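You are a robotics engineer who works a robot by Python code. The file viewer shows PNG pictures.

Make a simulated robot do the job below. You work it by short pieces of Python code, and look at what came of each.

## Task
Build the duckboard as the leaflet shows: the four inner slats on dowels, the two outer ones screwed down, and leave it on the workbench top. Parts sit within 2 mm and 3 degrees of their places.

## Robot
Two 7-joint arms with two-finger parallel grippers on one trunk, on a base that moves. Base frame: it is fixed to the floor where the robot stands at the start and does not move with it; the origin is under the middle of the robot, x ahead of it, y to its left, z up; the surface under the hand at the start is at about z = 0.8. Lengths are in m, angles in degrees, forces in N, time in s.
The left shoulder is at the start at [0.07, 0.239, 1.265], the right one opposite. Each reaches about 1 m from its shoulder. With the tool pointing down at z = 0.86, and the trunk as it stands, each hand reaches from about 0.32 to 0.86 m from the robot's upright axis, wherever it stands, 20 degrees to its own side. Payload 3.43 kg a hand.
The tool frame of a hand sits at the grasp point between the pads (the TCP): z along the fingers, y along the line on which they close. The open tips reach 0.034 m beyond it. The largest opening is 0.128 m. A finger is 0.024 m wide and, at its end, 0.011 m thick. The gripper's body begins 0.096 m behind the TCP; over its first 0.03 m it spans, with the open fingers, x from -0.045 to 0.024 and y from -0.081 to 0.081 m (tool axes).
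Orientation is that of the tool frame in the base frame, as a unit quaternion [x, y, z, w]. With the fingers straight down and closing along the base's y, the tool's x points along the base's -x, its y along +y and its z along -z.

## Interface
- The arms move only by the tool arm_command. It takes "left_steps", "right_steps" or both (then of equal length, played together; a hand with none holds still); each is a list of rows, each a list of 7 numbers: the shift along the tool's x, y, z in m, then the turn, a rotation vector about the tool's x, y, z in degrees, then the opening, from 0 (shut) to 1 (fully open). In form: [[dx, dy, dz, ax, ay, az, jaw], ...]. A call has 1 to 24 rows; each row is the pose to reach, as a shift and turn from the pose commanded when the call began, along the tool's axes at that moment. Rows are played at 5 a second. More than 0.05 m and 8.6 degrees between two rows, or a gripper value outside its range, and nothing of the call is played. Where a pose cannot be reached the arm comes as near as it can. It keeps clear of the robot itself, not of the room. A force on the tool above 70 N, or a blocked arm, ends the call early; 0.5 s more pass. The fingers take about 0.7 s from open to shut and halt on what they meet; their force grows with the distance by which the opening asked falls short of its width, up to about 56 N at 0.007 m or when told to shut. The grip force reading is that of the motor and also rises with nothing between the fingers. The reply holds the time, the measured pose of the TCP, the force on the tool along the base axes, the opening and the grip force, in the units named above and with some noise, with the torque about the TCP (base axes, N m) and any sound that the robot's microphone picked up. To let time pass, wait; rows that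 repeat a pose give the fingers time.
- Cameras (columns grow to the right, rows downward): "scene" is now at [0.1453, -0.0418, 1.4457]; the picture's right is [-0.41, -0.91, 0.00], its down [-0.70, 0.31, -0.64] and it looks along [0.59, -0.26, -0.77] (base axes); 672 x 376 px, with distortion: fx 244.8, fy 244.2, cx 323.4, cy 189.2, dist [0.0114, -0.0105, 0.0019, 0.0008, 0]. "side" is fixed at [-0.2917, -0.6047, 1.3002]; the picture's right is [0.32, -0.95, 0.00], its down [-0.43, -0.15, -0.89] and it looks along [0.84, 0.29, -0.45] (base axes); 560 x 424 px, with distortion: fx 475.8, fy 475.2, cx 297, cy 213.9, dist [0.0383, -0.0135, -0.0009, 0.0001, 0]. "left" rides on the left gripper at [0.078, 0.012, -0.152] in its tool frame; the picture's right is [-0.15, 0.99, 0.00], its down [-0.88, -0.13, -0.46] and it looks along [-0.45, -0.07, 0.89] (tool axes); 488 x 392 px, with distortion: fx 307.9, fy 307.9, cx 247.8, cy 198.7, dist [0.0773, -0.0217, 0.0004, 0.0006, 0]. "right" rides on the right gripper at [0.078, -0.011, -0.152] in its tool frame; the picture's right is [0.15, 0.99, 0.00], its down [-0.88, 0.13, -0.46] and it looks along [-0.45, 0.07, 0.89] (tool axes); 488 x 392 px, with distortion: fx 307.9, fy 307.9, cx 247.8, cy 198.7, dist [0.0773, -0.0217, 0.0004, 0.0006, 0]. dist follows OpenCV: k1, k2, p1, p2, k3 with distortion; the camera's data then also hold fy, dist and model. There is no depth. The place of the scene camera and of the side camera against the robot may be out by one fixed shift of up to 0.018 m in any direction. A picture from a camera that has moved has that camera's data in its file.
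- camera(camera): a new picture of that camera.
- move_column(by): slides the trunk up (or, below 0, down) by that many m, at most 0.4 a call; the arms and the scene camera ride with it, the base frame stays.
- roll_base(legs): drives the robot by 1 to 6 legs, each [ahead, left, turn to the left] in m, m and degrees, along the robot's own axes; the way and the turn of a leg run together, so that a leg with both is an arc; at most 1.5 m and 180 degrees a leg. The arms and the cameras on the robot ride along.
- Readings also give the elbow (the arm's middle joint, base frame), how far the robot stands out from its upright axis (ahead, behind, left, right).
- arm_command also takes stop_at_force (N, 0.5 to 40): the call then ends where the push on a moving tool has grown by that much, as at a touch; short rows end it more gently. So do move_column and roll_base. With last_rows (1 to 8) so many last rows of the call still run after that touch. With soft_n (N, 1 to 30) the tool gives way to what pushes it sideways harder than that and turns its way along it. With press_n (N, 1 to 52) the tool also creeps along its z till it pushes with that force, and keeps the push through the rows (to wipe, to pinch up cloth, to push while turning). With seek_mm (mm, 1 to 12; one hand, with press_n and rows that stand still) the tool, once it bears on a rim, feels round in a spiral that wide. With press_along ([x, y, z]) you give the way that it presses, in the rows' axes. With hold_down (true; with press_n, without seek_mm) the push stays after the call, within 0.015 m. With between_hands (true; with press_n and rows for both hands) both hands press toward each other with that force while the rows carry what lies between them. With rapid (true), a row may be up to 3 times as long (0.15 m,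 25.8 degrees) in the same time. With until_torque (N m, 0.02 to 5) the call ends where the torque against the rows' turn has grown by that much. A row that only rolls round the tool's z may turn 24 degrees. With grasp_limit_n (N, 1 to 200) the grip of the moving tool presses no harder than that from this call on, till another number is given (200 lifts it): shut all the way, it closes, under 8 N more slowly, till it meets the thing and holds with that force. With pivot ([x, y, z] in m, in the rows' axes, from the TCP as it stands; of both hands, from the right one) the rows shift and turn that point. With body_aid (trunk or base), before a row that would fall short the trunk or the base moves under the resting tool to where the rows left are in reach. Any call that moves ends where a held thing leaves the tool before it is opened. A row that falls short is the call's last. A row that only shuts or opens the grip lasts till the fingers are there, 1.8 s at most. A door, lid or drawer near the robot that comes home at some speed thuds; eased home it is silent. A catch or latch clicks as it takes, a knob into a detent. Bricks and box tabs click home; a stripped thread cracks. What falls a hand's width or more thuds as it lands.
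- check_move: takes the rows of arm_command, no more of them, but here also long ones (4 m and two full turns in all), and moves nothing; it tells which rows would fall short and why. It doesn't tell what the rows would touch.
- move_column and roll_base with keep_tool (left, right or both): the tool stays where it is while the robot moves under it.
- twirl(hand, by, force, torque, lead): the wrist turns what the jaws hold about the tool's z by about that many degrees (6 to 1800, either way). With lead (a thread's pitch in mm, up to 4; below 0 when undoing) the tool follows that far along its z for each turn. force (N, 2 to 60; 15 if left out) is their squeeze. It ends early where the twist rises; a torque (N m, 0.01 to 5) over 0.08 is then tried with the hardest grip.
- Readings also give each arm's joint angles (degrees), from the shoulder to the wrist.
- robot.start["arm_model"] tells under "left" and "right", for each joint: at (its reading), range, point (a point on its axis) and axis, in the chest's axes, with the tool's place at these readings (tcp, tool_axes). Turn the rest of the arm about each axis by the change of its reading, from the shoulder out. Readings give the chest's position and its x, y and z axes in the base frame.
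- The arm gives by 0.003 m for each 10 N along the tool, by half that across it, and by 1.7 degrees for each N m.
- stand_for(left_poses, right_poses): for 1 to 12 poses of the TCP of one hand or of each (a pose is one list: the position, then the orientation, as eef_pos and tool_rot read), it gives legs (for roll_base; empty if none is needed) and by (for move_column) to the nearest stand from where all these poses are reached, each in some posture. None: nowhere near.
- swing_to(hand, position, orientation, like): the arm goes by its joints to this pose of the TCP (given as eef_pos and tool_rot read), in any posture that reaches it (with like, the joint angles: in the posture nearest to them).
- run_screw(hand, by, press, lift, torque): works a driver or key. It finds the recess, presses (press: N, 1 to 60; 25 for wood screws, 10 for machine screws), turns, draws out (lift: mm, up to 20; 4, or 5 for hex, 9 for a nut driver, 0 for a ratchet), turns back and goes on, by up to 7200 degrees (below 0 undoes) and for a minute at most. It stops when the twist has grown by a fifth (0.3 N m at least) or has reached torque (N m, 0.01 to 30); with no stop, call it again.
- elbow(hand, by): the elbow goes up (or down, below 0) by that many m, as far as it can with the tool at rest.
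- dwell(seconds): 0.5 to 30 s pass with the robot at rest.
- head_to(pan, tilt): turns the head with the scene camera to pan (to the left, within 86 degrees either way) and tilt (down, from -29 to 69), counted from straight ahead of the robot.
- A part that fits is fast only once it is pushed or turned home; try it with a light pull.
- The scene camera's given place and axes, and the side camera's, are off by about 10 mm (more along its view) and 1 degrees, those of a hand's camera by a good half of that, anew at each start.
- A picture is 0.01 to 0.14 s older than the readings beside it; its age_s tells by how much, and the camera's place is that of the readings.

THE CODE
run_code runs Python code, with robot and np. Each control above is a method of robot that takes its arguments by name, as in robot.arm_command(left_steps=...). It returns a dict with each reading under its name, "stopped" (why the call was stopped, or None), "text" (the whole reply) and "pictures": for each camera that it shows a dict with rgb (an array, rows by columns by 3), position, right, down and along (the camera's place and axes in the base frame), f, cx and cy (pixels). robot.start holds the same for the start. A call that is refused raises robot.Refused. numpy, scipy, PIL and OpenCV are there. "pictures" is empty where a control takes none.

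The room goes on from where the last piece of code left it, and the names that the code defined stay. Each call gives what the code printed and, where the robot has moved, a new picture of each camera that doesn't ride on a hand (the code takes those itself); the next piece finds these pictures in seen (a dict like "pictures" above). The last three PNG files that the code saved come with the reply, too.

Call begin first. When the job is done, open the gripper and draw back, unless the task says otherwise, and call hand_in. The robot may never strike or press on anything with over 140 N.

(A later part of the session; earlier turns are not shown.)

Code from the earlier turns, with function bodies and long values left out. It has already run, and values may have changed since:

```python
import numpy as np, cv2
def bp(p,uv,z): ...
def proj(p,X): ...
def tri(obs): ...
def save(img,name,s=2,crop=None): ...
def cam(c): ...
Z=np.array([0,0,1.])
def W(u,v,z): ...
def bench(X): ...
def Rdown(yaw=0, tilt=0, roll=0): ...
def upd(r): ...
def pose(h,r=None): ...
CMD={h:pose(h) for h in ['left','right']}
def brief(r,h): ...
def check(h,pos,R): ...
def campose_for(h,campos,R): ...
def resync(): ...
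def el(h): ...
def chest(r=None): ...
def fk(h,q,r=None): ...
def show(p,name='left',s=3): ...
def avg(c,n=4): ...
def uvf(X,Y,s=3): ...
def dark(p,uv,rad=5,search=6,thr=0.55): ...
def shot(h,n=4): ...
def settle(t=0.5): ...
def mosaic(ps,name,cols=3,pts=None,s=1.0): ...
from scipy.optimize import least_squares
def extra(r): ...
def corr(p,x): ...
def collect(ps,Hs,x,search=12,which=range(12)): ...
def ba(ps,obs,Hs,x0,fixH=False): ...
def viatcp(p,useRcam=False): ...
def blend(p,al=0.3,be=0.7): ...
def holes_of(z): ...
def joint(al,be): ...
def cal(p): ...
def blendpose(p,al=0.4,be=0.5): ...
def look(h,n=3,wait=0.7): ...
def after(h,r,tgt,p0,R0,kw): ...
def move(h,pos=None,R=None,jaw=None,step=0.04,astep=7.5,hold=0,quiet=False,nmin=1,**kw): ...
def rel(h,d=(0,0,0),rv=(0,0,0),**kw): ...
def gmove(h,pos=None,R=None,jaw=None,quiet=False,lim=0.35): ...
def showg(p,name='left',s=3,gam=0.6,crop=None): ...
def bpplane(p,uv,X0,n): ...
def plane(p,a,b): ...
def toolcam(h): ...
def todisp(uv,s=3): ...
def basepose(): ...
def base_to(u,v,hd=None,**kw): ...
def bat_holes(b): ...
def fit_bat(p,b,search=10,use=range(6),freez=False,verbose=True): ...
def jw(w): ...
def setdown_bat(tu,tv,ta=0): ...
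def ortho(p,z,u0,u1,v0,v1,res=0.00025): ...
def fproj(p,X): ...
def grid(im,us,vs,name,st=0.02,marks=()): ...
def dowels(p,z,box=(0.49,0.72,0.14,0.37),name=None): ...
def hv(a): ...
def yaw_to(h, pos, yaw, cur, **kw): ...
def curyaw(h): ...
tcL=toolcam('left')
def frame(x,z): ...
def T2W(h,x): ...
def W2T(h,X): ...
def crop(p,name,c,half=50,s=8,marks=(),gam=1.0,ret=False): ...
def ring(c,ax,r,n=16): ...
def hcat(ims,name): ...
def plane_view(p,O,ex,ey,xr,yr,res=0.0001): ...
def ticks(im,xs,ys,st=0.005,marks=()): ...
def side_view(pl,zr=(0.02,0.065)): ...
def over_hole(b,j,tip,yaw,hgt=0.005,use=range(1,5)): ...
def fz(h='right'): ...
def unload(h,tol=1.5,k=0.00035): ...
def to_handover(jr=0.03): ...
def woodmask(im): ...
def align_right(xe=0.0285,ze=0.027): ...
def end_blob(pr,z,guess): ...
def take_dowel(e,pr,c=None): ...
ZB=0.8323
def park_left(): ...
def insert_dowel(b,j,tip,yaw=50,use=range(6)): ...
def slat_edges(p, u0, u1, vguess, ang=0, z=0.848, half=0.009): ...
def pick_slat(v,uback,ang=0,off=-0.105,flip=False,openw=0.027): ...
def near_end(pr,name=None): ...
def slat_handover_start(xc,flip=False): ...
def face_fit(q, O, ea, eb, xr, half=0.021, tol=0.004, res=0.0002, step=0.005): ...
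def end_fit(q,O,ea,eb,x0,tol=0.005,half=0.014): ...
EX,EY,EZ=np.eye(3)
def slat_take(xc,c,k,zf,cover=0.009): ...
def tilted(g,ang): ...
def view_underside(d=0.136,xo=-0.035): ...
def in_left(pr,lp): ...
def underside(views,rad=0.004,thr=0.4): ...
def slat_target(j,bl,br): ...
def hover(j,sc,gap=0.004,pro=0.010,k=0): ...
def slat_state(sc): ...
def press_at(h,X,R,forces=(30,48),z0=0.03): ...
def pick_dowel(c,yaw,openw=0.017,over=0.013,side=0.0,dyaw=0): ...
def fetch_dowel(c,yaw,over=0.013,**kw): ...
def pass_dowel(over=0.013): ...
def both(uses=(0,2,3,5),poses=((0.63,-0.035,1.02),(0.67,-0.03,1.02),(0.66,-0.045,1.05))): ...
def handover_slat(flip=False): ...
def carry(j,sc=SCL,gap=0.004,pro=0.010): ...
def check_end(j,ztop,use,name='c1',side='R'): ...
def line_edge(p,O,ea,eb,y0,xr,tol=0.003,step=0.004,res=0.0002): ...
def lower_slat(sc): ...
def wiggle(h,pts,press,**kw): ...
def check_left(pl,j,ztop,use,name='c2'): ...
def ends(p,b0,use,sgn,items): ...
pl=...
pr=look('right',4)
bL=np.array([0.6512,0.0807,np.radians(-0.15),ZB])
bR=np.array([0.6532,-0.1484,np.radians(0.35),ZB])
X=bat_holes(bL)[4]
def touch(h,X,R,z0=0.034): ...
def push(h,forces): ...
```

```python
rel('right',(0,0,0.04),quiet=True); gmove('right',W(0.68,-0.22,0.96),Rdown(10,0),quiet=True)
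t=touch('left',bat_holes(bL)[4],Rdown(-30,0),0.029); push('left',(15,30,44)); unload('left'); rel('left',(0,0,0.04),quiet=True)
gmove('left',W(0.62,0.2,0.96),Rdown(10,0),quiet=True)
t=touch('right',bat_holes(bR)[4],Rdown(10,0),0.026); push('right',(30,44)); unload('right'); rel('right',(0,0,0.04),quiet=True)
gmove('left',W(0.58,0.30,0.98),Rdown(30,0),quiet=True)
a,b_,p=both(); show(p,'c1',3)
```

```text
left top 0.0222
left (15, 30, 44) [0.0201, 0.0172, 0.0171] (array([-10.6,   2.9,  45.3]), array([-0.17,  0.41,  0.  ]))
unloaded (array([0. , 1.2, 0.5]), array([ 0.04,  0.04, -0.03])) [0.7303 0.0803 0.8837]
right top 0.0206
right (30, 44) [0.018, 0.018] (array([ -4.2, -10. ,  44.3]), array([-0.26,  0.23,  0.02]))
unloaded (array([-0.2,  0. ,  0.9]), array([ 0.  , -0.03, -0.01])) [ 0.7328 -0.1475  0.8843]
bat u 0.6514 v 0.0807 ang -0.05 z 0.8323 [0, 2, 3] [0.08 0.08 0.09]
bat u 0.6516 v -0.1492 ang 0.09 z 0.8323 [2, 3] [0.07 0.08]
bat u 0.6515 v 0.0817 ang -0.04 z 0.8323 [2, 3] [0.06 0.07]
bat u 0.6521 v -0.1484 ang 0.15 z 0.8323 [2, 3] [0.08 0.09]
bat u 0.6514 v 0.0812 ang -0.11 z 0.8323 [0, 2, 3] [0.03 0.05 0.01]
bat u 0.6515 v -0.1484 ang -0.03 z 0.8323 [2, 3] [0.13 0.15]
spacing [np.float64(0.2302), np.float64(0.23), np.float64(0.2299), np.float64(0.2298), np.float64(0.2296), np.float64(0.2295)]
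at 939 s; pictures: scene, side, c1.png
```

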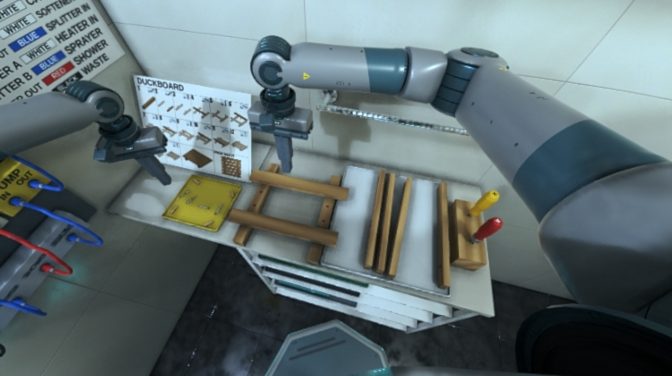

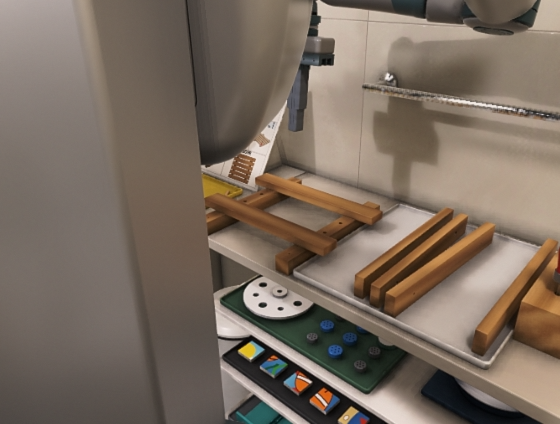

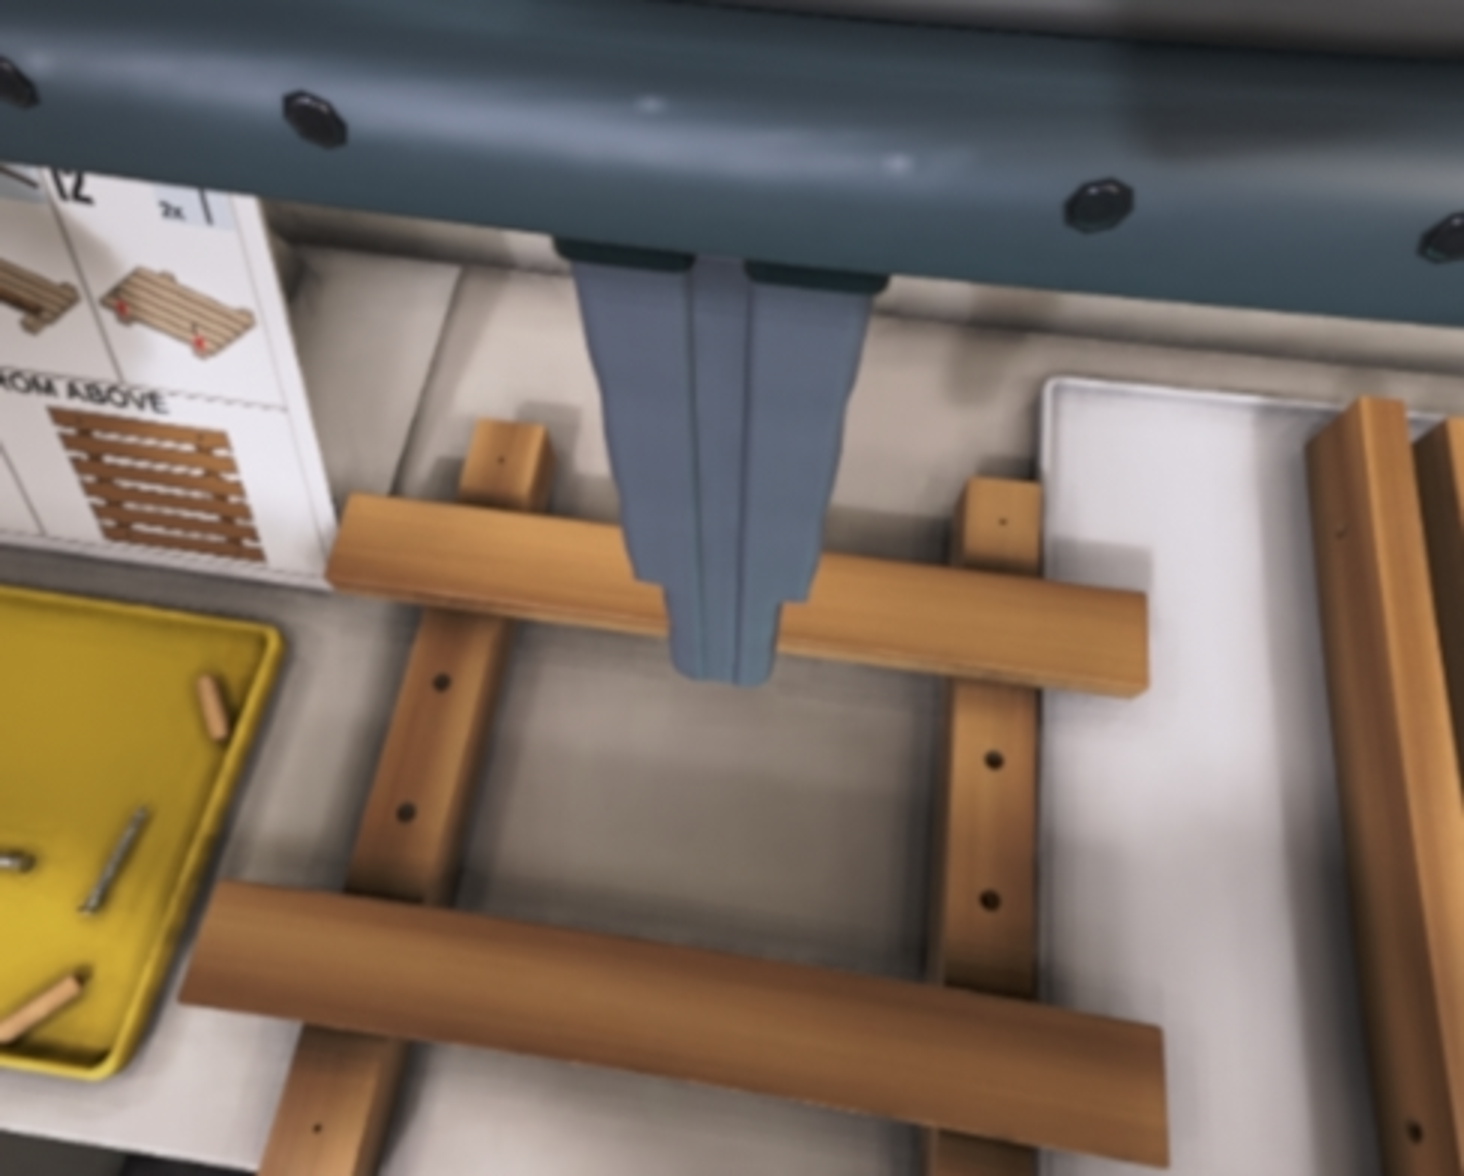

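```python
bL=np.array([0.6514,0.0812,np.radians(-0.03),ZB]); bR=np.array([0.6517,-0.1486,np.radians(0.05),ZB]); HS=0.1149
def fit_bat(p,b,search=10,use=range(6),freez=False,verbose=True):
    Hh=bat_holes(b); obs=[]
    for j in use:
        dist=np.linalg.norm(Hh[j]-p['position']); small=j in (0,5)
        d=dark(p,proj(p,Hh[j]),(0.0015 if small else 0.004)*308/dist,search,0.2 if small else 0.55)
        if d is not None: obs.append((j,d))
    if len(obs)<1: print('too few holes',obs); return None
    for it in range(3):
        def f(x):
            uv=proj(p,bat_holes([x[0],x[1],x[2],x[3] if freez else b[3]])); return np.r_[np.ravel([uv[j]-d for j,d in obs]),(x[3]-b[3])*60,np.degrees(x[2]-b[2])*0.5]
        s=least_squares(f,np.array(b,float),x_scale=[1e-3,1e-3,1e-2,1e-3],loss='soft_l1',f_scale=0.4)
        e=np.abs(s.fun[:-2].reshape(-1,2)).max(1)
        if e.max()>1.0 and len(obs)>2: obs.pop(int(e.argmax()))
        else: break
    if verbose: print('bat u %.4f v %.4f ang %.2f z %.4f'%(s.x[0],s.x[1],np.degrees(s.x[2]),s.x[3]),[j for j,d in obs],e.round(2))
    return s.x
def over_hole(b,j,tip,yaw,hgt=0.005,use=range(1,5)):
    R=Rdown(yaw,0); h=bat_holes(b)[j]
    gmove('right',h+Z*0.024-R.apply(tip),R,quiet=True)
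    for it in range(2):
        us=[k for k in use if it==0 or k!=j]
        pr=look('right'); bb=fit_bat(pr,b,4,us)
        if bb is None:
            if it==0: bb=b
            else: break
        h=bat_holes(bb)[j]; last=bb
        move('right',h+Z*hgt-R.apply(tip),R,quiet=True,step=0.01)
    return (bb if bb is not None else last),pr
tip=fetch_dowel((0.5542,0.3416),-4.6,openw=0.014); print(tip)
park_left()
```

```text
t=943.6 left uvz=[0.6103 0.2491 0.9496] F=[-0.1 -0.4  0. ] T=[0.   0.   0.01] w=0.0398 g=0.1 stop=None
  elbow [0.2923 0.3181 1.2921] [80.1, 35.1, -100.8, 81.6, 83.9, -72.6, 13.9]
[ 0.5554  0.3409 -5.1198  0.0297  0.0076]
touch at 0.8407
t=954.2 left uvz=[0.5688 0.3396 0.8918] F=[ 0.  -0.6 -0.1] T=[ 0.01 -0.02  0.01] w=0.0064 g=47.9 stop=None
t=967.4 left uvz=[0.6008 0.1499 0.9608] F=[-0.3  0.4  0. ] T=[ 0.   -0.02  0.  ] w=0.0064 g=47.9 stop=None
  elbow [0.3017 0.3003 1.264 ] [75.0, 32.5, -93.4, 94.1, 76.0, -79.7, 148.2]
t=970.7 left uvz=[ 0.6068 -0.0514  0.9691] F=[ 0.6 -0.4 -0.5] T=[0. 0. 0.] w=0.0064 g=47.9 stop=None
  elbow [0.2429 0.2895 1.1524] [54.3, 35.2, -78.3, 104.0, 90.6, -45.4, 137.8]
predicted end [0.0001 0.0002 0.0391]
end [-0.0005  0.0015  0.0391]
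end in the jaws [-0.0004  0.0006  0.0225]
t=977.0 right uvz=[ 0.629  -0.0987  0.9909] F=[ 1.1 -0.6  1.2] T=[-0.03 -0.02 -0.03] w=0.0062 g=43.1 stop=None
left cam in right tool [ 0.0158  0.1993 -0.0268]
[-0.      0.      0.0525]
t=987.8 left uvz=[0.5805 0.3004 0.9796] F=[0.3 0.4 0.4] T=[-0.01  0.01  0.02] w=0.0401 g=0.0 stop=None
  elbow [0.2508 0.3366 1.293 ] [78.6, 41.4, -93.9, 82.8, 82.5, -77.7, 72.7]
at 988 s; pictures: scene, side, c3.png, c1.png
```

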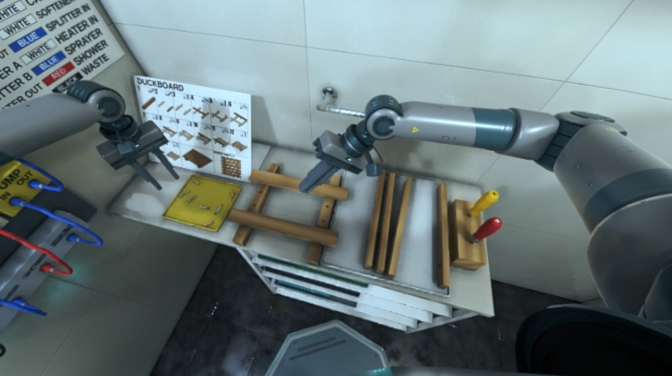

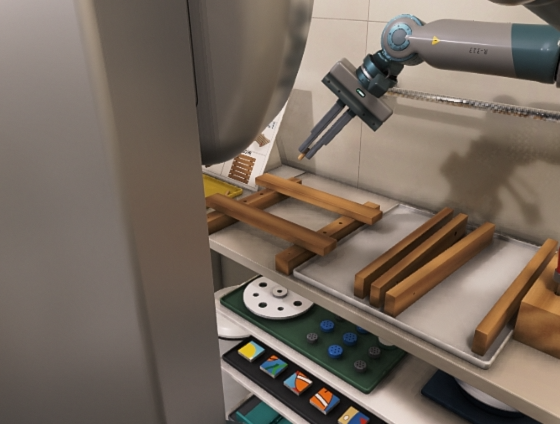

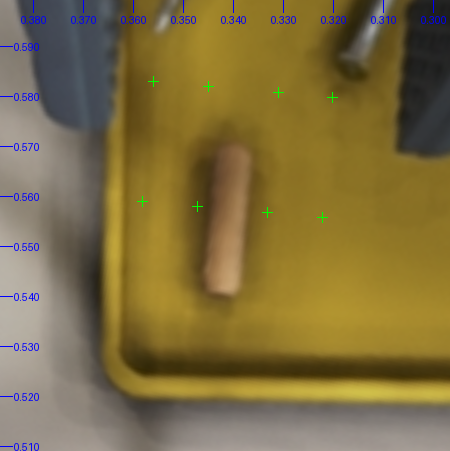

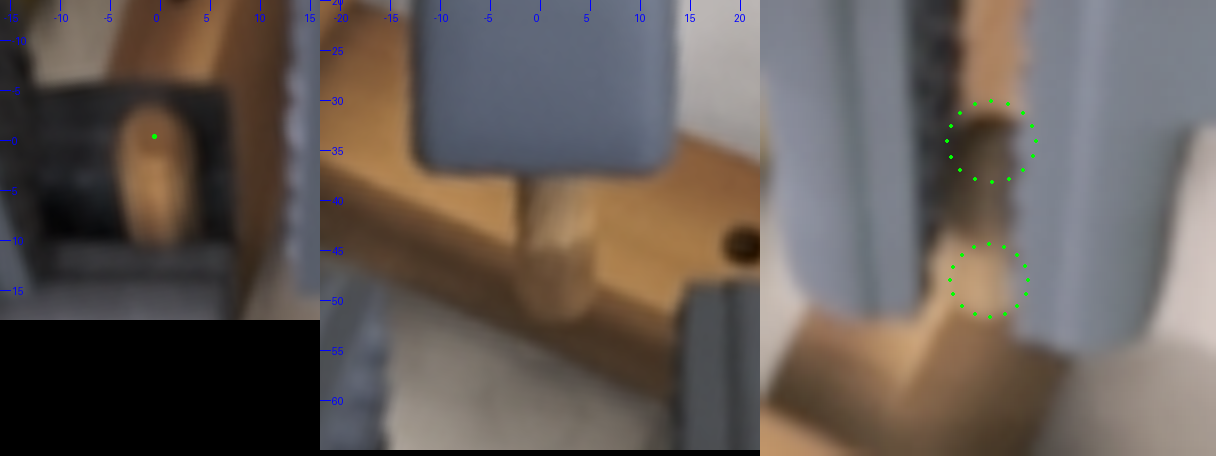

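```python
r=upd(robot.elbow(hand='left',by=0.07)); el('left'); resync()
ok,b=insert_dowel(bR,2,np.array([0.0002,0,0.0522]),yaw=50,use=(0,2,3,5)); print(ok); assert ok
tip=fetch_dowel((0.6745,0.3292),-112.2,openw=0.014); print(tip)
park_left()
```

```text
elbow [0.2608 0.3357 1.3328] [86.4, 40.3, -107.2, 82.8, 89.2, -70.3, 73.3]
bat u 0.6527 v -0.1484 ang -0.02 z 0.8323 [0, 2, 3, 5] [0.01 0.29 0.13 0.46]
bat u 0.6538 v -0.1492 ang -0.13 z 0.8323 [0, 3] [0.22 0.3 ]
tip depth at 4 N 0.0049
depth at 24 N 0.0135 (array([-0.4, -1.7, 19.2]), array([-0.08,  0.04,  0.02]))
unloaded (array([ 1. , -0.2,  0.2]), array([-0.01, -0.03,  0.01])) [ 0.6268 -0.1491  0.8707]
bat u 0.6524 v -0.1491 ang -0.09 z 0.8323 [0, 3, 5] [0.53 0.12 0.98]
dowel top 0.0197
44 top 0.0091 (array([-4.1, -7.7, 42.5]), array([-0.27,  0.1 , -0.01])) None
50 top 0.0088 (array([-6.1, -9.3, 50.8]), array([-0.35,  0.09, -0.01])) None
unloaded (array([-0.1, -0.3,  0.6]), array([-0.03,  0.02,  0.01])) [ 0.6257 -0.1493  0.8764]
True
t=1031.3 left uvz=[0.6103 0.2502 0.9494] F=[ 0.8 -0.3  0.1] T=[-0.01 -0.01  0.  ] w=0.0401 g=0.0 stop=None
  elbow [0.3002 0.3166 1.3133] [84.5, 34.4, -108.0, 81.6, 88.3, -68.4, -93.6]
[ 0.6752  0.3319 70.8079  0.0295  0.0077]
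touch at 0.84
t=1041.6 left uvz=[0.6685 0.3182 0.8909] F=[-1.6  0.3  0.5] T=[ 0.01  0.05 -0.03] w=0.0061 g=47.6 stop=None
t=1058.3 left uvz=[0.6009 0.1487 0.9593] F=[ 0.5  0.  -0.4] T=[ 0.03 -0.04  0.  ] w=0.0061 g=47.7 stop=None
  elbow [0.3098 0.3055 1.2861] [79.8, 32.2, -99.5, 94.7, 79.6, -75.8, 149.7]
t=1062.5 left uvz=[ 0.6069 -0.051   0.9704] F=[ 0.  -0.2  0.4] T=[ 0.03 -0.01  0.  ] w=0.0061 g=47.7 stop=None
  elbow [0.2478 0.2945 1.1764] [59.0, 35.8, -84.0, 104.5, 93.4, -41.7, 138.4]
predicted end [-0.0005  0.0022  0.0379]
end [-0.0004  0.0022  0.0379]
end in the jaws [0.0006 0.0001 0.0225]
t=1068.5 right uvz=[ 0.6292 -0.0986  0.9927] F=[-1.   0.7  0.3] T=[0.05 0.   0.  ] w=0.0061 g=44.3 stop=None
left cam in right tool [ 0.017   0.1971 -0.0248]
[0.001  0.     0.0525]
t=1080.4 left uvz=[0.5789 0.2999 0.9797] F=[-0.2  0.2  0. ] T=[0.03 0.01 0.02] w=0.0401 g=0.1 stop=None
  elbow [0.2509 0.3382 1.3051] [81.7, 41.5, -98.6, 83.6, 84.8, -75.0, 73.3]
at 1080 s; pictures: scene, side, c3.png, c1.png
```

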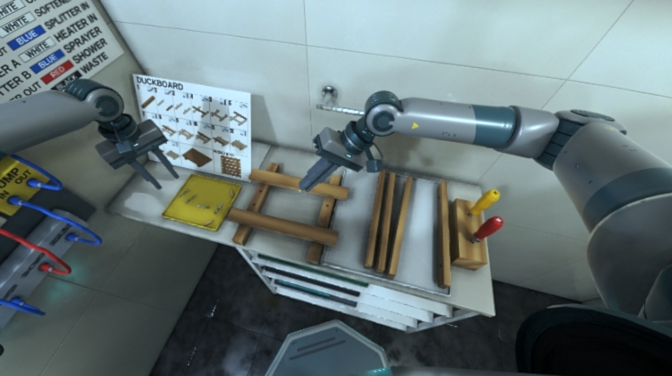

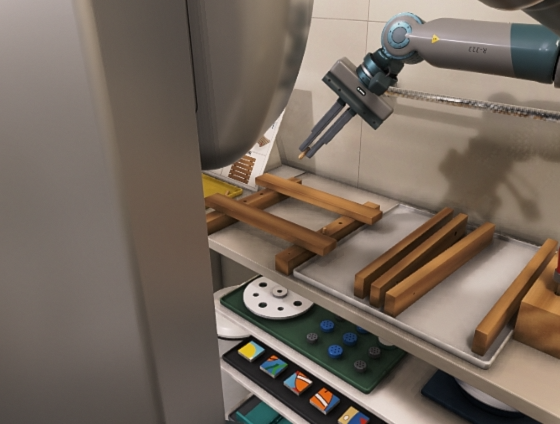

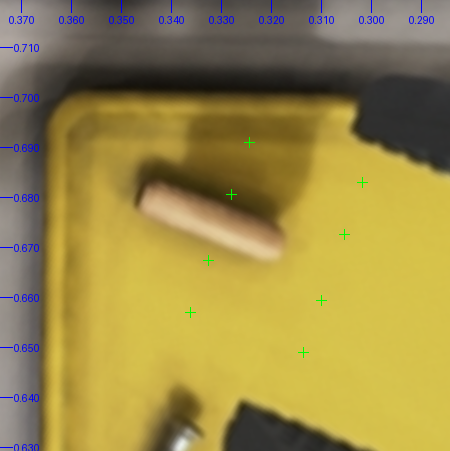

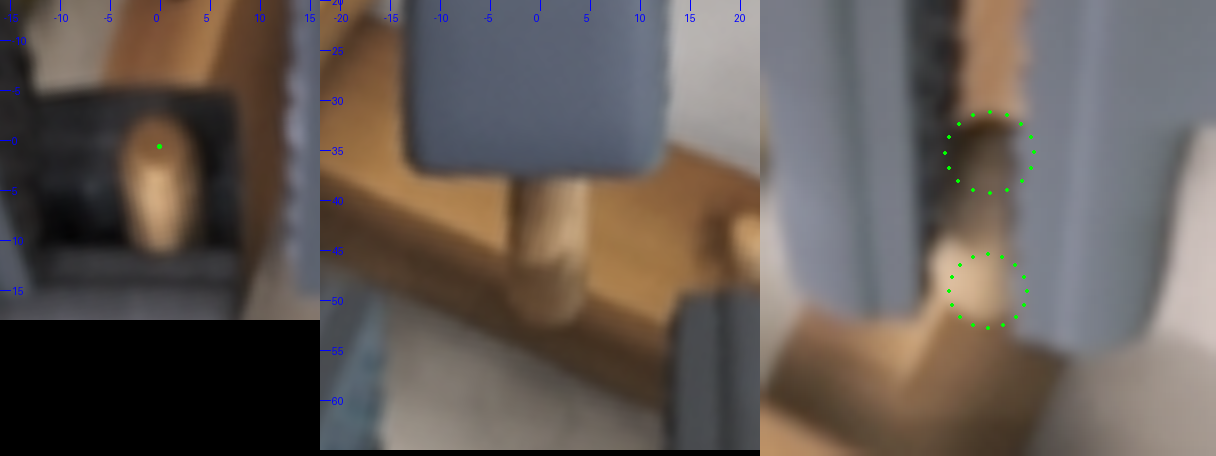

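```python
ok,b=insert_dowel(bL,2,np.array([0.0004,0,0.0525]),yaw=50,use=(0,2,3,5)); print(ok); assert ok
gmove('right',W(0.62,-0.2,0.96),Rdown(0,0),quiet=True)
ok=pick_slat(-0.3368,0.8535,openw=0.0222); assert ok
def handover_slat(flip=False):
    p=look('right'); I0=near_end(p)
    slat_handover_start(-0.106)
    pl=look('left'); pr=look('right',wait=0,n=1)
    cen=W2T('left',T2W('right',[-0.106,0,0.035])); print('predicted centre',cen)
    q=dict(tcL,rgb=pl['rgb']); zf=cen[2]-0.009
    c,k,w,I=face_fit(q,EZ*zf,EX,EY,(-0.18,0.08)); xf=end_fit(q,EZ*zf,EX,EY,cen[0]-0.169); print('far end',xf)
    hcat([I0,I.rotate(90,expand=True)],'c1')
    return xf+0.1687,c,k,zf
o=handover_slat(); print(o)
```

```text
bat u 0.6512 v 0.0812 ang -0.11 z 0.8323 [0, 3, 5] [0.12 0.4  0.2 ]
bat u 0.6521 v 0.0817 ang -0.15 z 0.8323 [0, 3] [0.29 0.43]
tip depth at 4 N 0.0053
depth at 24 N 0.0139 (array([-0.2, -4.6, 19.5]), array([-0.13,  0.06, -0.01]))
unloaded (array([0.6, 1. , 0.7]), array([ 0.01, -0.01,  0.06])) [0.6243 0.0794 0.8717]
bat u 0.6489 v 0.0798 ang 0.03 z 0.8323 [3, 5] [0.46 0.51]
dowel top 0.019
44 top 0.0094 (array([-1.6, -6.1, 42.6]), array([-0.26,  0.02, -0.03])) None
50 top 0.009 (array([-1.7, -8.2, 50.3]), array([-0.28,  0.05, -0.02])) None
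unloaded (array([ 0.4, -0.7,  0.5]), array([0.01, 0.04, 0.02])) [0.6224 0.0798 0.8769]
True
t=1112.3 right uvz=[ 0.6    -0.2995  0.9485] F=[-1.6  0.2  0.2] T=[-0.03 -0.03 -0.01] w=0.0604 g=0.0 stop=None
  elbow [ 0.7077 -0.6176  1.2302] [62.0, 51.9, -91.2, 134.9, -118.8, 86.1, -65.8]
edges 27 0.0179 0.0001
grip [ 0.5795 -0.3375  0.848 ] -0.05876488145900321
t=1117.3 right uvz=[ 0.5796 -0.3368  0.8608] F=[-0.2 -0.5 -0.6] T=[-0.01 -0.01 -0.03] w=0.0222 g=0.0 stop=None
t=1118.8 right uvz=[ 0.5803 -0.337   0.8615] F=[ 0.1  0.2 -0.1] T=[ 0.02  0.   -0.04] w=0.0174 g=56.4 stop=None
t=1120.3 right uvz=[ 0.5795 -0.3383  0.922 ] F=[-0.2 -0.2 -2.3] T=[0.07 0.18 0.  ] w=0.0174 g=55.9 stop=None
t=1125.4 right uvz=[ 0.5583 -0.1487  0.9946] F=[-0.3 -0.2 -2.8] T=[-0.01  0.2  -0.04] w=0.0174 g=56.6 stop=None
  elbow [ 0.6867 -0.632   1.1971] [54.4, 53.0, -84.6, 131.6, -120.3, 42.1, -92.3]
t=1128.5 left uvz=[0.5995 0.2006 1.0004] F=[0.4 0.  0.5] T=[ 0.01 -0.04  0.03] w=0.0620 g=0.1 stop=None
  elbow [0.2882 0.3237 1.3171] [83.6, 35.9, -99.2, 92.3, 83.8, -77.1, 47.8]
t=1132.6 left uvz=[ 0.6338 -0.0417  1.0226] F=[-0.5 -0.5 -0.8] T=[-0.02  0.01 -0.03] w=0.0620 g=0.1 stop=None
  elbow [0.2855 0.2957 1.2205] [67.5, 32.7, -84.7, 101.2, 98.7, -50.2, 46.9]
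predicted centre [0.001  0.0006 0.0726]
edges: n 46 36 offset -0.0005 ang 0.21/-0.05 width 0.0407
far end -0.16655500540755752
(np.float64(0.0021449945924424674), np.float64(-0.00048717161780289543), np.float64(0.0013438921127288009), np.float64(0.06356994686178982))
at 1133 s; pictures: scene, side, c1.png
```

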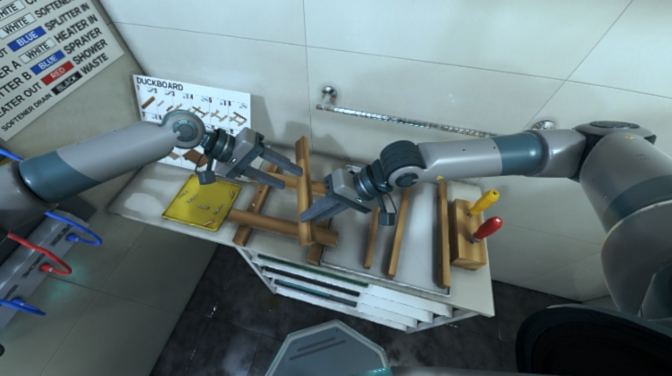

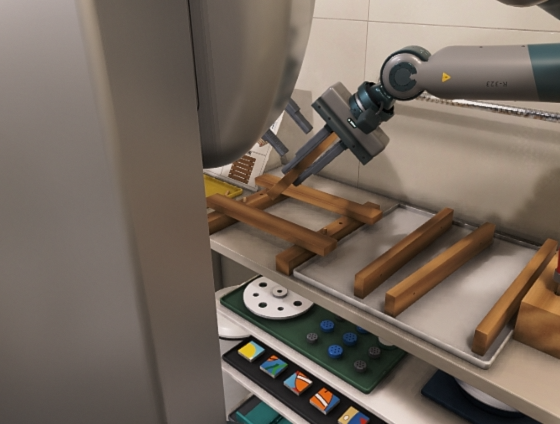

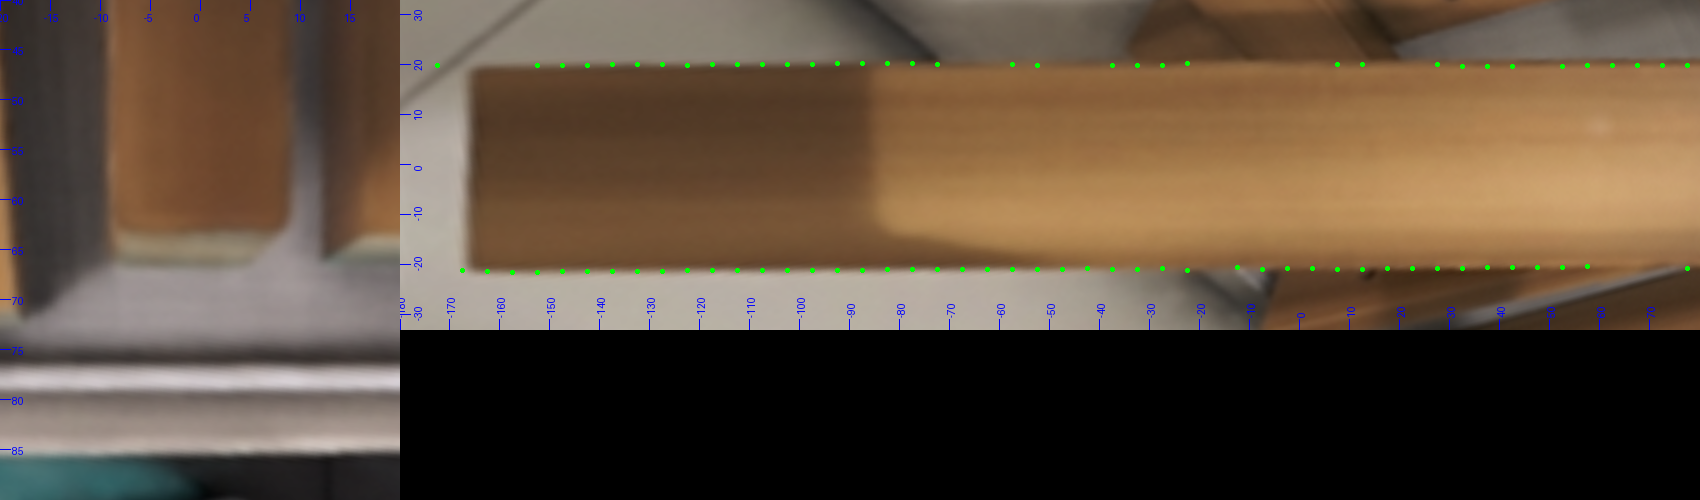

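```python
slat_take(0.0017,*o[1:])
sc=carry(2)
def check2(j,ztop,use,ref,name='c1'):
    pr=look('right',4); b=fit_bat(pr,bR,5,use); h=bat_holes(b)[j]; ea=hv(np.degrees(b[2])-90); eb=hv(np.degrees(b[2]))
    O=h.copy(); O[2]=ztop; cu=bench(pr['position'])
    print('camera over',(cu-bench(h)).round(4))
    e1=line_edge(pr,O,ea,eb,-0.0208,(-0.085,-0.018),tol=0.004); e2=line_edge(pr,O,ea,eb,0.0208,(-0.085,-0.018),tol=0.004); xe=end_fit(pr,O,ea,eb,0.055,tol=0.004)
    print('held: edges',e1,e2,'du %.4f'%((e1[0]+e2[0])/2),'end %.4f'%xe)
    for k in ref:
        Ok=bat_holes(b)[k]+Z*0.0177; sg=np.sign(k-j)
        try: print('slat',k,'edge',line_edge(pr,Ok,ea,eb,sg*0.0208,(-0.085,-0.018)),'end %.4f'%end_fit(pr,Ok,ea,eb,0.055,tol=0.004))
        except Exception as ex: print('slat',k,'not measured')
    show(pr,name,2); return pr
gmove('right',W(0.68,-0.196,0.96),Rdown(0,-10),jaw=0)
pl=look('left'); ztop=bench(T2W('left',[0,0,0.0245]))[2]; print(ztop,bench(T2W('left',sc+[-HS,0,0])),bench(T2W('left',sc+[HS,0,0])))
pr=check2(2,ztop,(0,3),(1,))
```

```text
t=1135.4 left uvz=[ 0.6418 -0.0679  0.9936] F=[-0.2  0.4  0.2] T=[-0.01  0.   -0.03] w=0.0562 g=0.1 stop=None
t=1136.6 left uvz=[ 0.6418 -0.0673  0.9937] F=[ 1.6  1.3 -0.2] T=[-0.22  0.04 -0.14] w=0.0413 g=56.2 stop=None
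t=1136.6 right uvz=[ 0.5581 -0.1493  0.9945] F=[-2.  -0.1 -2.2] T=[0.22 0.18 0.12] w=0.0174 g=56.2 stop=None
t=1139.1 left uvz=[ 0.6422 -0.068   0.9925] F=[ 0.4 -0.1  0.6] T=[0.02 0.   0.03] w=0.0413 g=56.0 stop=None
t=1149.9 left uvz=[ 0.6196 -0.0339  0.9803] F=[ 0.2 -0.4 -2.8] T=[-0.03  0.   -0.01] w=0.0413 g=56.1 stop=None
  elbow [0.4141 0.2216 1.3283] [87.1, 13.9, -108.0, 100.1, 83.6, -72.1, -32.2]
edges: n 26 23 offset 0.0009 ang 0.12/-0.08 width 0.0412
target [ 0.6248 -0.0337  0.8323] -89.92521191479346 0.22983758093205714
t=1154.9 right uvz=[ 0.6793 -0.1952  0.9613] F=[-0.5 -0.6 -0.1] T=[-0.03 -0.04 -0.02] w=0.0001 g=39.9 stop=None
  elbow [ 0.7351 -0.5341  1.2394] [70.2, 41.3, -88.4, 109.5, -98.1, 82.5, -82.3]
0.8641275433755692 [ 0.6254 -0.1492  0.8467] [0.6249 0.0806 0.8466]
bat u 0.6536 v -0.1489 ang 0.05 z 0.8323 [3] [0.]
camera over [ 0.0014 -0.0572  0.2946]
held: edges (np.float64(-0.0212), np.float64(0.17), 16) (np.float64(0.0215), np.float64(1.05), 12) du 0.0001 end 0.0519
slat 1 edge (np.float64(-0.0204), np.float64(0.48), 16) end 0.0552
at 1156 s; pictures: scene, side, c1.png
```

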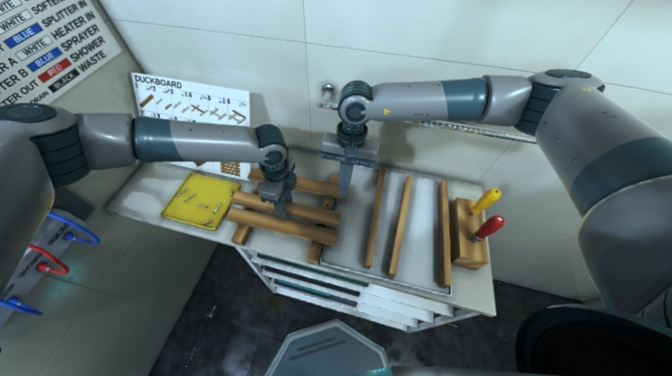

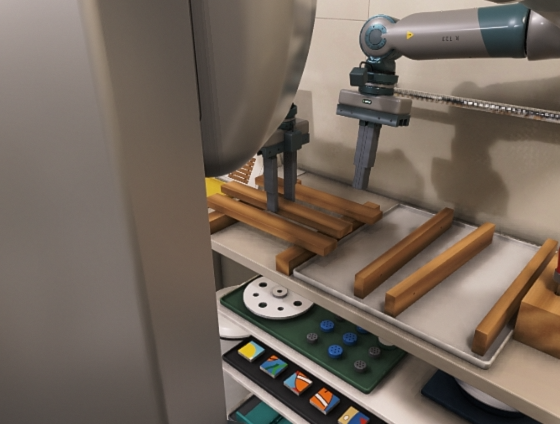

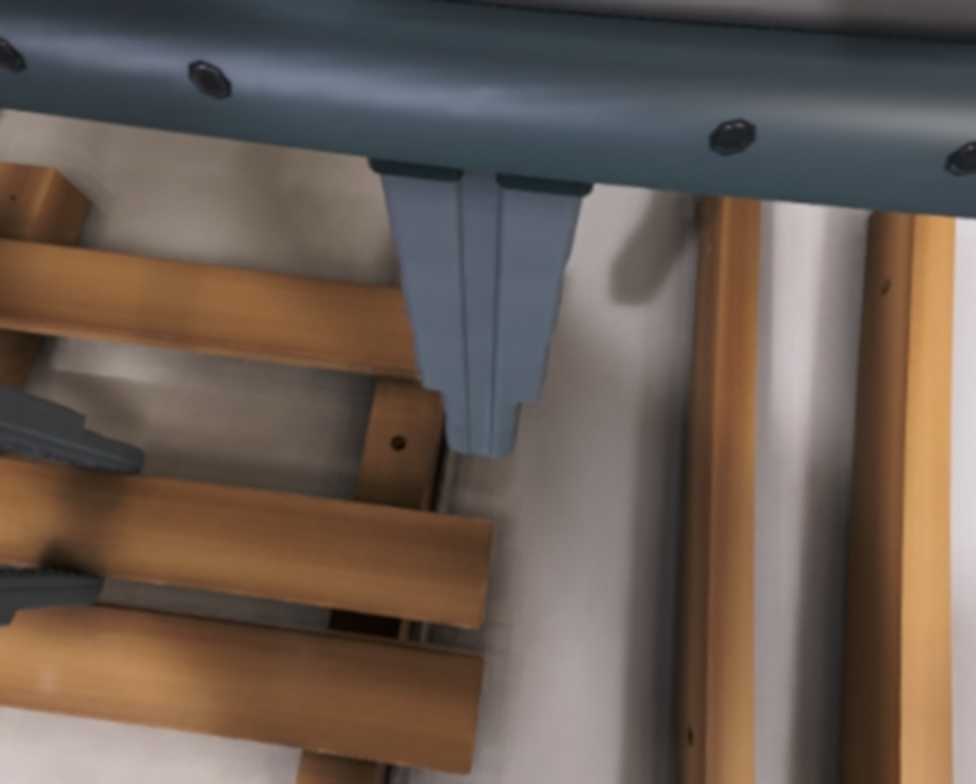

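```python
rel('left',(0,-0.003,0),quiet=True)
gmove('right',W(0.685,-0.196,0.94),Rdown(0,-10),quiet=True)
pr=check2(2,ztop,(0,3),(1,))
im,us,vs=ortho(pr,ztop,0.54,0.70,-0.22,-0.02,0.0002); grid(im,us,vs,'c2',0.01)
```

```text
bat u 0.6525 v -0.1491 ang 0.05 z 0.8323 [3] [0.]
camera over [ 0.0062 -0.0572  0.2725]
held: edges (np.float64(-0.0206), np.float64(0.24), 16) (np.float64(0.0213), np.float64(0.42), 13) du 0.0003 end 0.0549
slat 1 edge (np.float64(-0.0201), np.float64(0.49), 13) end 0.0551
at 1159 s; pictures: scene, side, c1.png, c2.png
```

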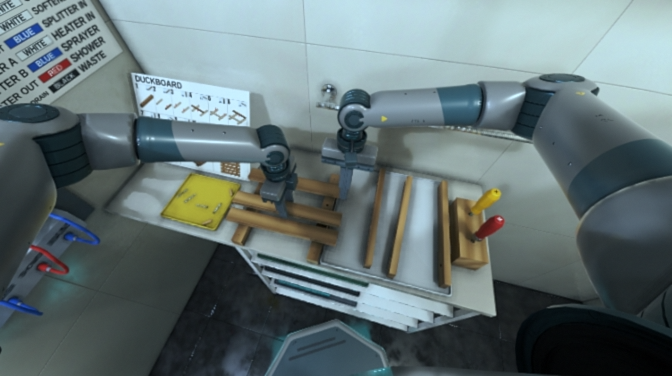

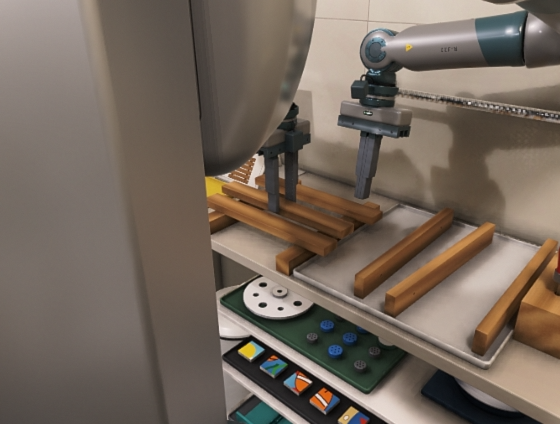

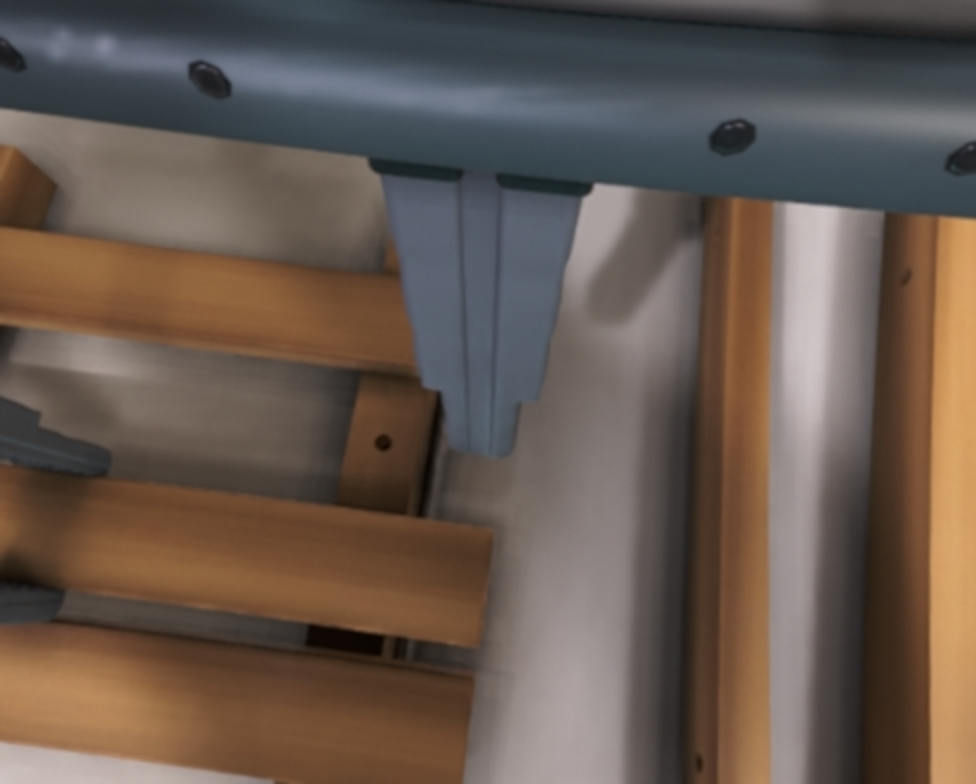

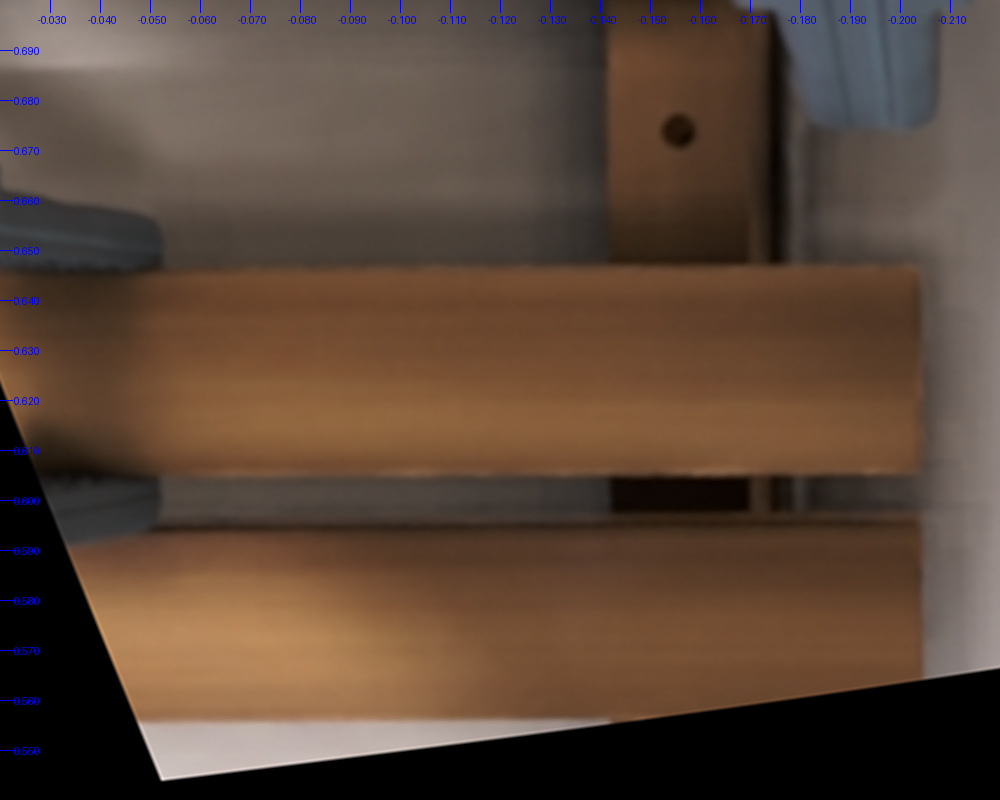

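```python
def lower_slat(sc,n=2):
    r=rel('left',(0,0,-0.013),step=0.0007,stop_at_force=5,quiet=True); slat_state(sc)
    for i in range(n):
        rel('left',(0,0,-0.0015),quiet=True,hold=2); slat_state(sc)
def release_slat():
    unload('left',tol=2.0)
    r=move('left',jaw=jw(0.0445),hold=3,quiet=True); print(r['left_width'],fz('left'))
    r=rel('left',(0,0,0.012),step=0.003,quiet=True); print(fz('left'))
    rel('left',(0,0,0.03),step=0.015,quiet=True); move('left',jaw=0,hold=1,quiet=True)
lower_slat(sc)
release_slat()
gmove('right',W(0.64,-0.24,0.96),Rdown(10,0),quiet=True)
tl=touch('left',bat_holes(bL)[2],Rdown(-30,0),0.032); o=push('left',(8,)); unload('left'); rel('left',(0,0,0.03),quiet=True)
gmove('left',W(0.62,0.17,0.95),Rdown(-10,0),quiet=True)
tr=touch('right',bat_holes(bR)[2],Rdown(10,0),0.032); o=push('right',(8,)); unload('right')
```

```text
underside above batten: right 0.0068 left 0.0066 (array([-1.7,  1.9, -0.7]), array([ 0.  , -0.03,  0.04]))
underside above batten: right 0.0069 left 0.0065 (array([0.6, 2.7, 2.9]), array([ 0.03, -0.18,  0.27]))
underside above batten: right 0.0067 left 0.0063 (array([0.3, 2.5, 5. ]), array([ 0.07, -0.13,  0.29]))
unloaded (array([ 1.1, -1.1, -0.6]), array([ 0.05, -0.2 ,  0.25])) [ 0.6252 -0.0357  0.8808]
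0.0446 (array([-0.6, -0.4, -1. ]), array([-0.01, -0.04,  0.06]))
(array([ 1. , -0. , -0.5]), array([ 0.04, -0.02, -0.01]))
left top 0.0241
left (8,) [0.022] (array([ 0.2, -0.4,  8.4]), array([-0.07, -0.01, -0.02]))
unloaded (array([ 0.4, -0. ,  0.4]), array([-0.01, -0.03,  0.  ])) [0.625  0.0811 0.8884]
right top 0.0245
right (8,) [0.0236] (array([-1.1, -1.5,  6.5]), array([-0.04,  0.01, -0.01]))
unloaded (array([ 0. , -0.1,  0.7]), array([-0.02, -0.02,  0.01])) [ 0.6233 -0.1508  0.8881]
at 1192 s; pictures: scene, side
```

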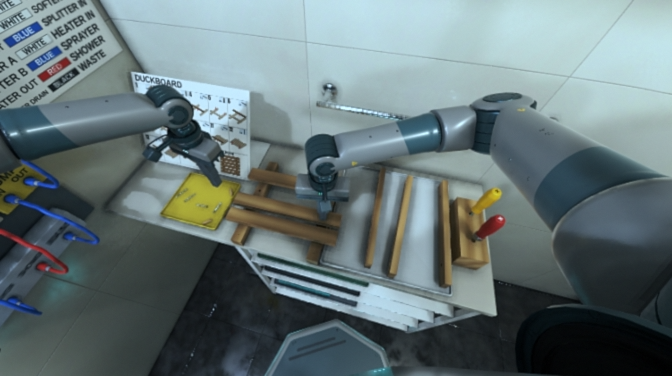

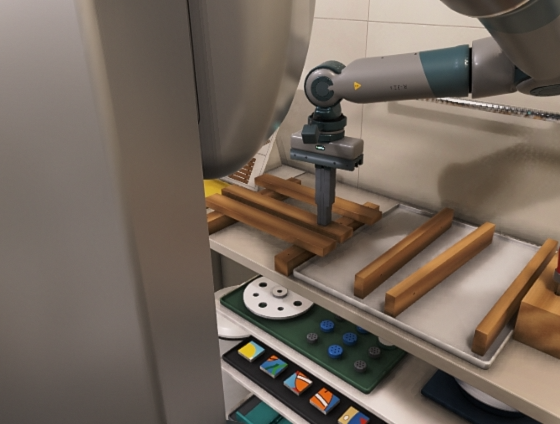

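```python
def seat(j):
    push('right',(15,)); unload('right'); rel('right',(0,0,0.04),quiet=True); gmove('right',W(0.66,-0.23,0.96),Rdown(10,0),quiet=True)
    t=touch('left',bat_holes(bL)[j],Rdown(-30,0),0.028); push('left',(15,30,44)); unload('left'); rel('left',(0,0,0.04),quiet=True)
    gmove('left',W(0.62,0.2,0.96),Rdown(10,0),quiet=True)
    t=touch('right',bat_holes(bR)[j],Rdown(10,0),0.027); push('right',(30,44)); unload('right'); rel('right',(0,0,0.04),quiet=True)
seat(2)
gmove('right',W(0.64,-0.22,1.03),Rdown(30,0),quiet=True)
gmove('left',W(0.63,0.20,0.93),Rdown(0,-10),jaw=1,quiet=True)
p=look('left',4); print(dowels(p,0.809,(0.50,0.71,0.15,0.27))); im,us,vs=ortho(p,0.811,0.50,0.71,0.12,0.37,0.0002); grid(im,us,vs,'c1',0.01)
```

```text
right (15,) [0.0201] (array([-0.5, -4. , 14.8]), array([ 0.04, -0.01, -0.02]))
unloaded (array([-0.3, -0.2, -0.2]), array([-0.01, -0.  ,  0.02])) [ 0.6234 -0.1497  0.8872]
left top 0.0226
left (15, 30, 44) [0.0202, 0.0181, 0.0181] (array([-10.8,   1.5,  44.8]), array([-0.21,  0.27, -0.09]))
unloaded (array([0.1, 0.2, 0.4]), array([-0.01,  0.04,  0.01])) [0.6255 0.0825 0.8846]
right top 0.021
right (30, 44) [0.0181, 0.0181] (array([-2. , -7.7, 45. ]), array([-0.19,  0.17, -0.04]))
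unloaded (array([ 0.4, -0. ,  0.6]), array([-0.  , -0.02, -0.01])) [ 0.6253 -0.151   0.8845]
[[  0.6577   0.1824  34.4061   0.03     0.0085]
 [  0.537    0.2051 -44.0615   0.0297   0.008 ]]
at 1231 s; pictures: scene, side, c1.png
```

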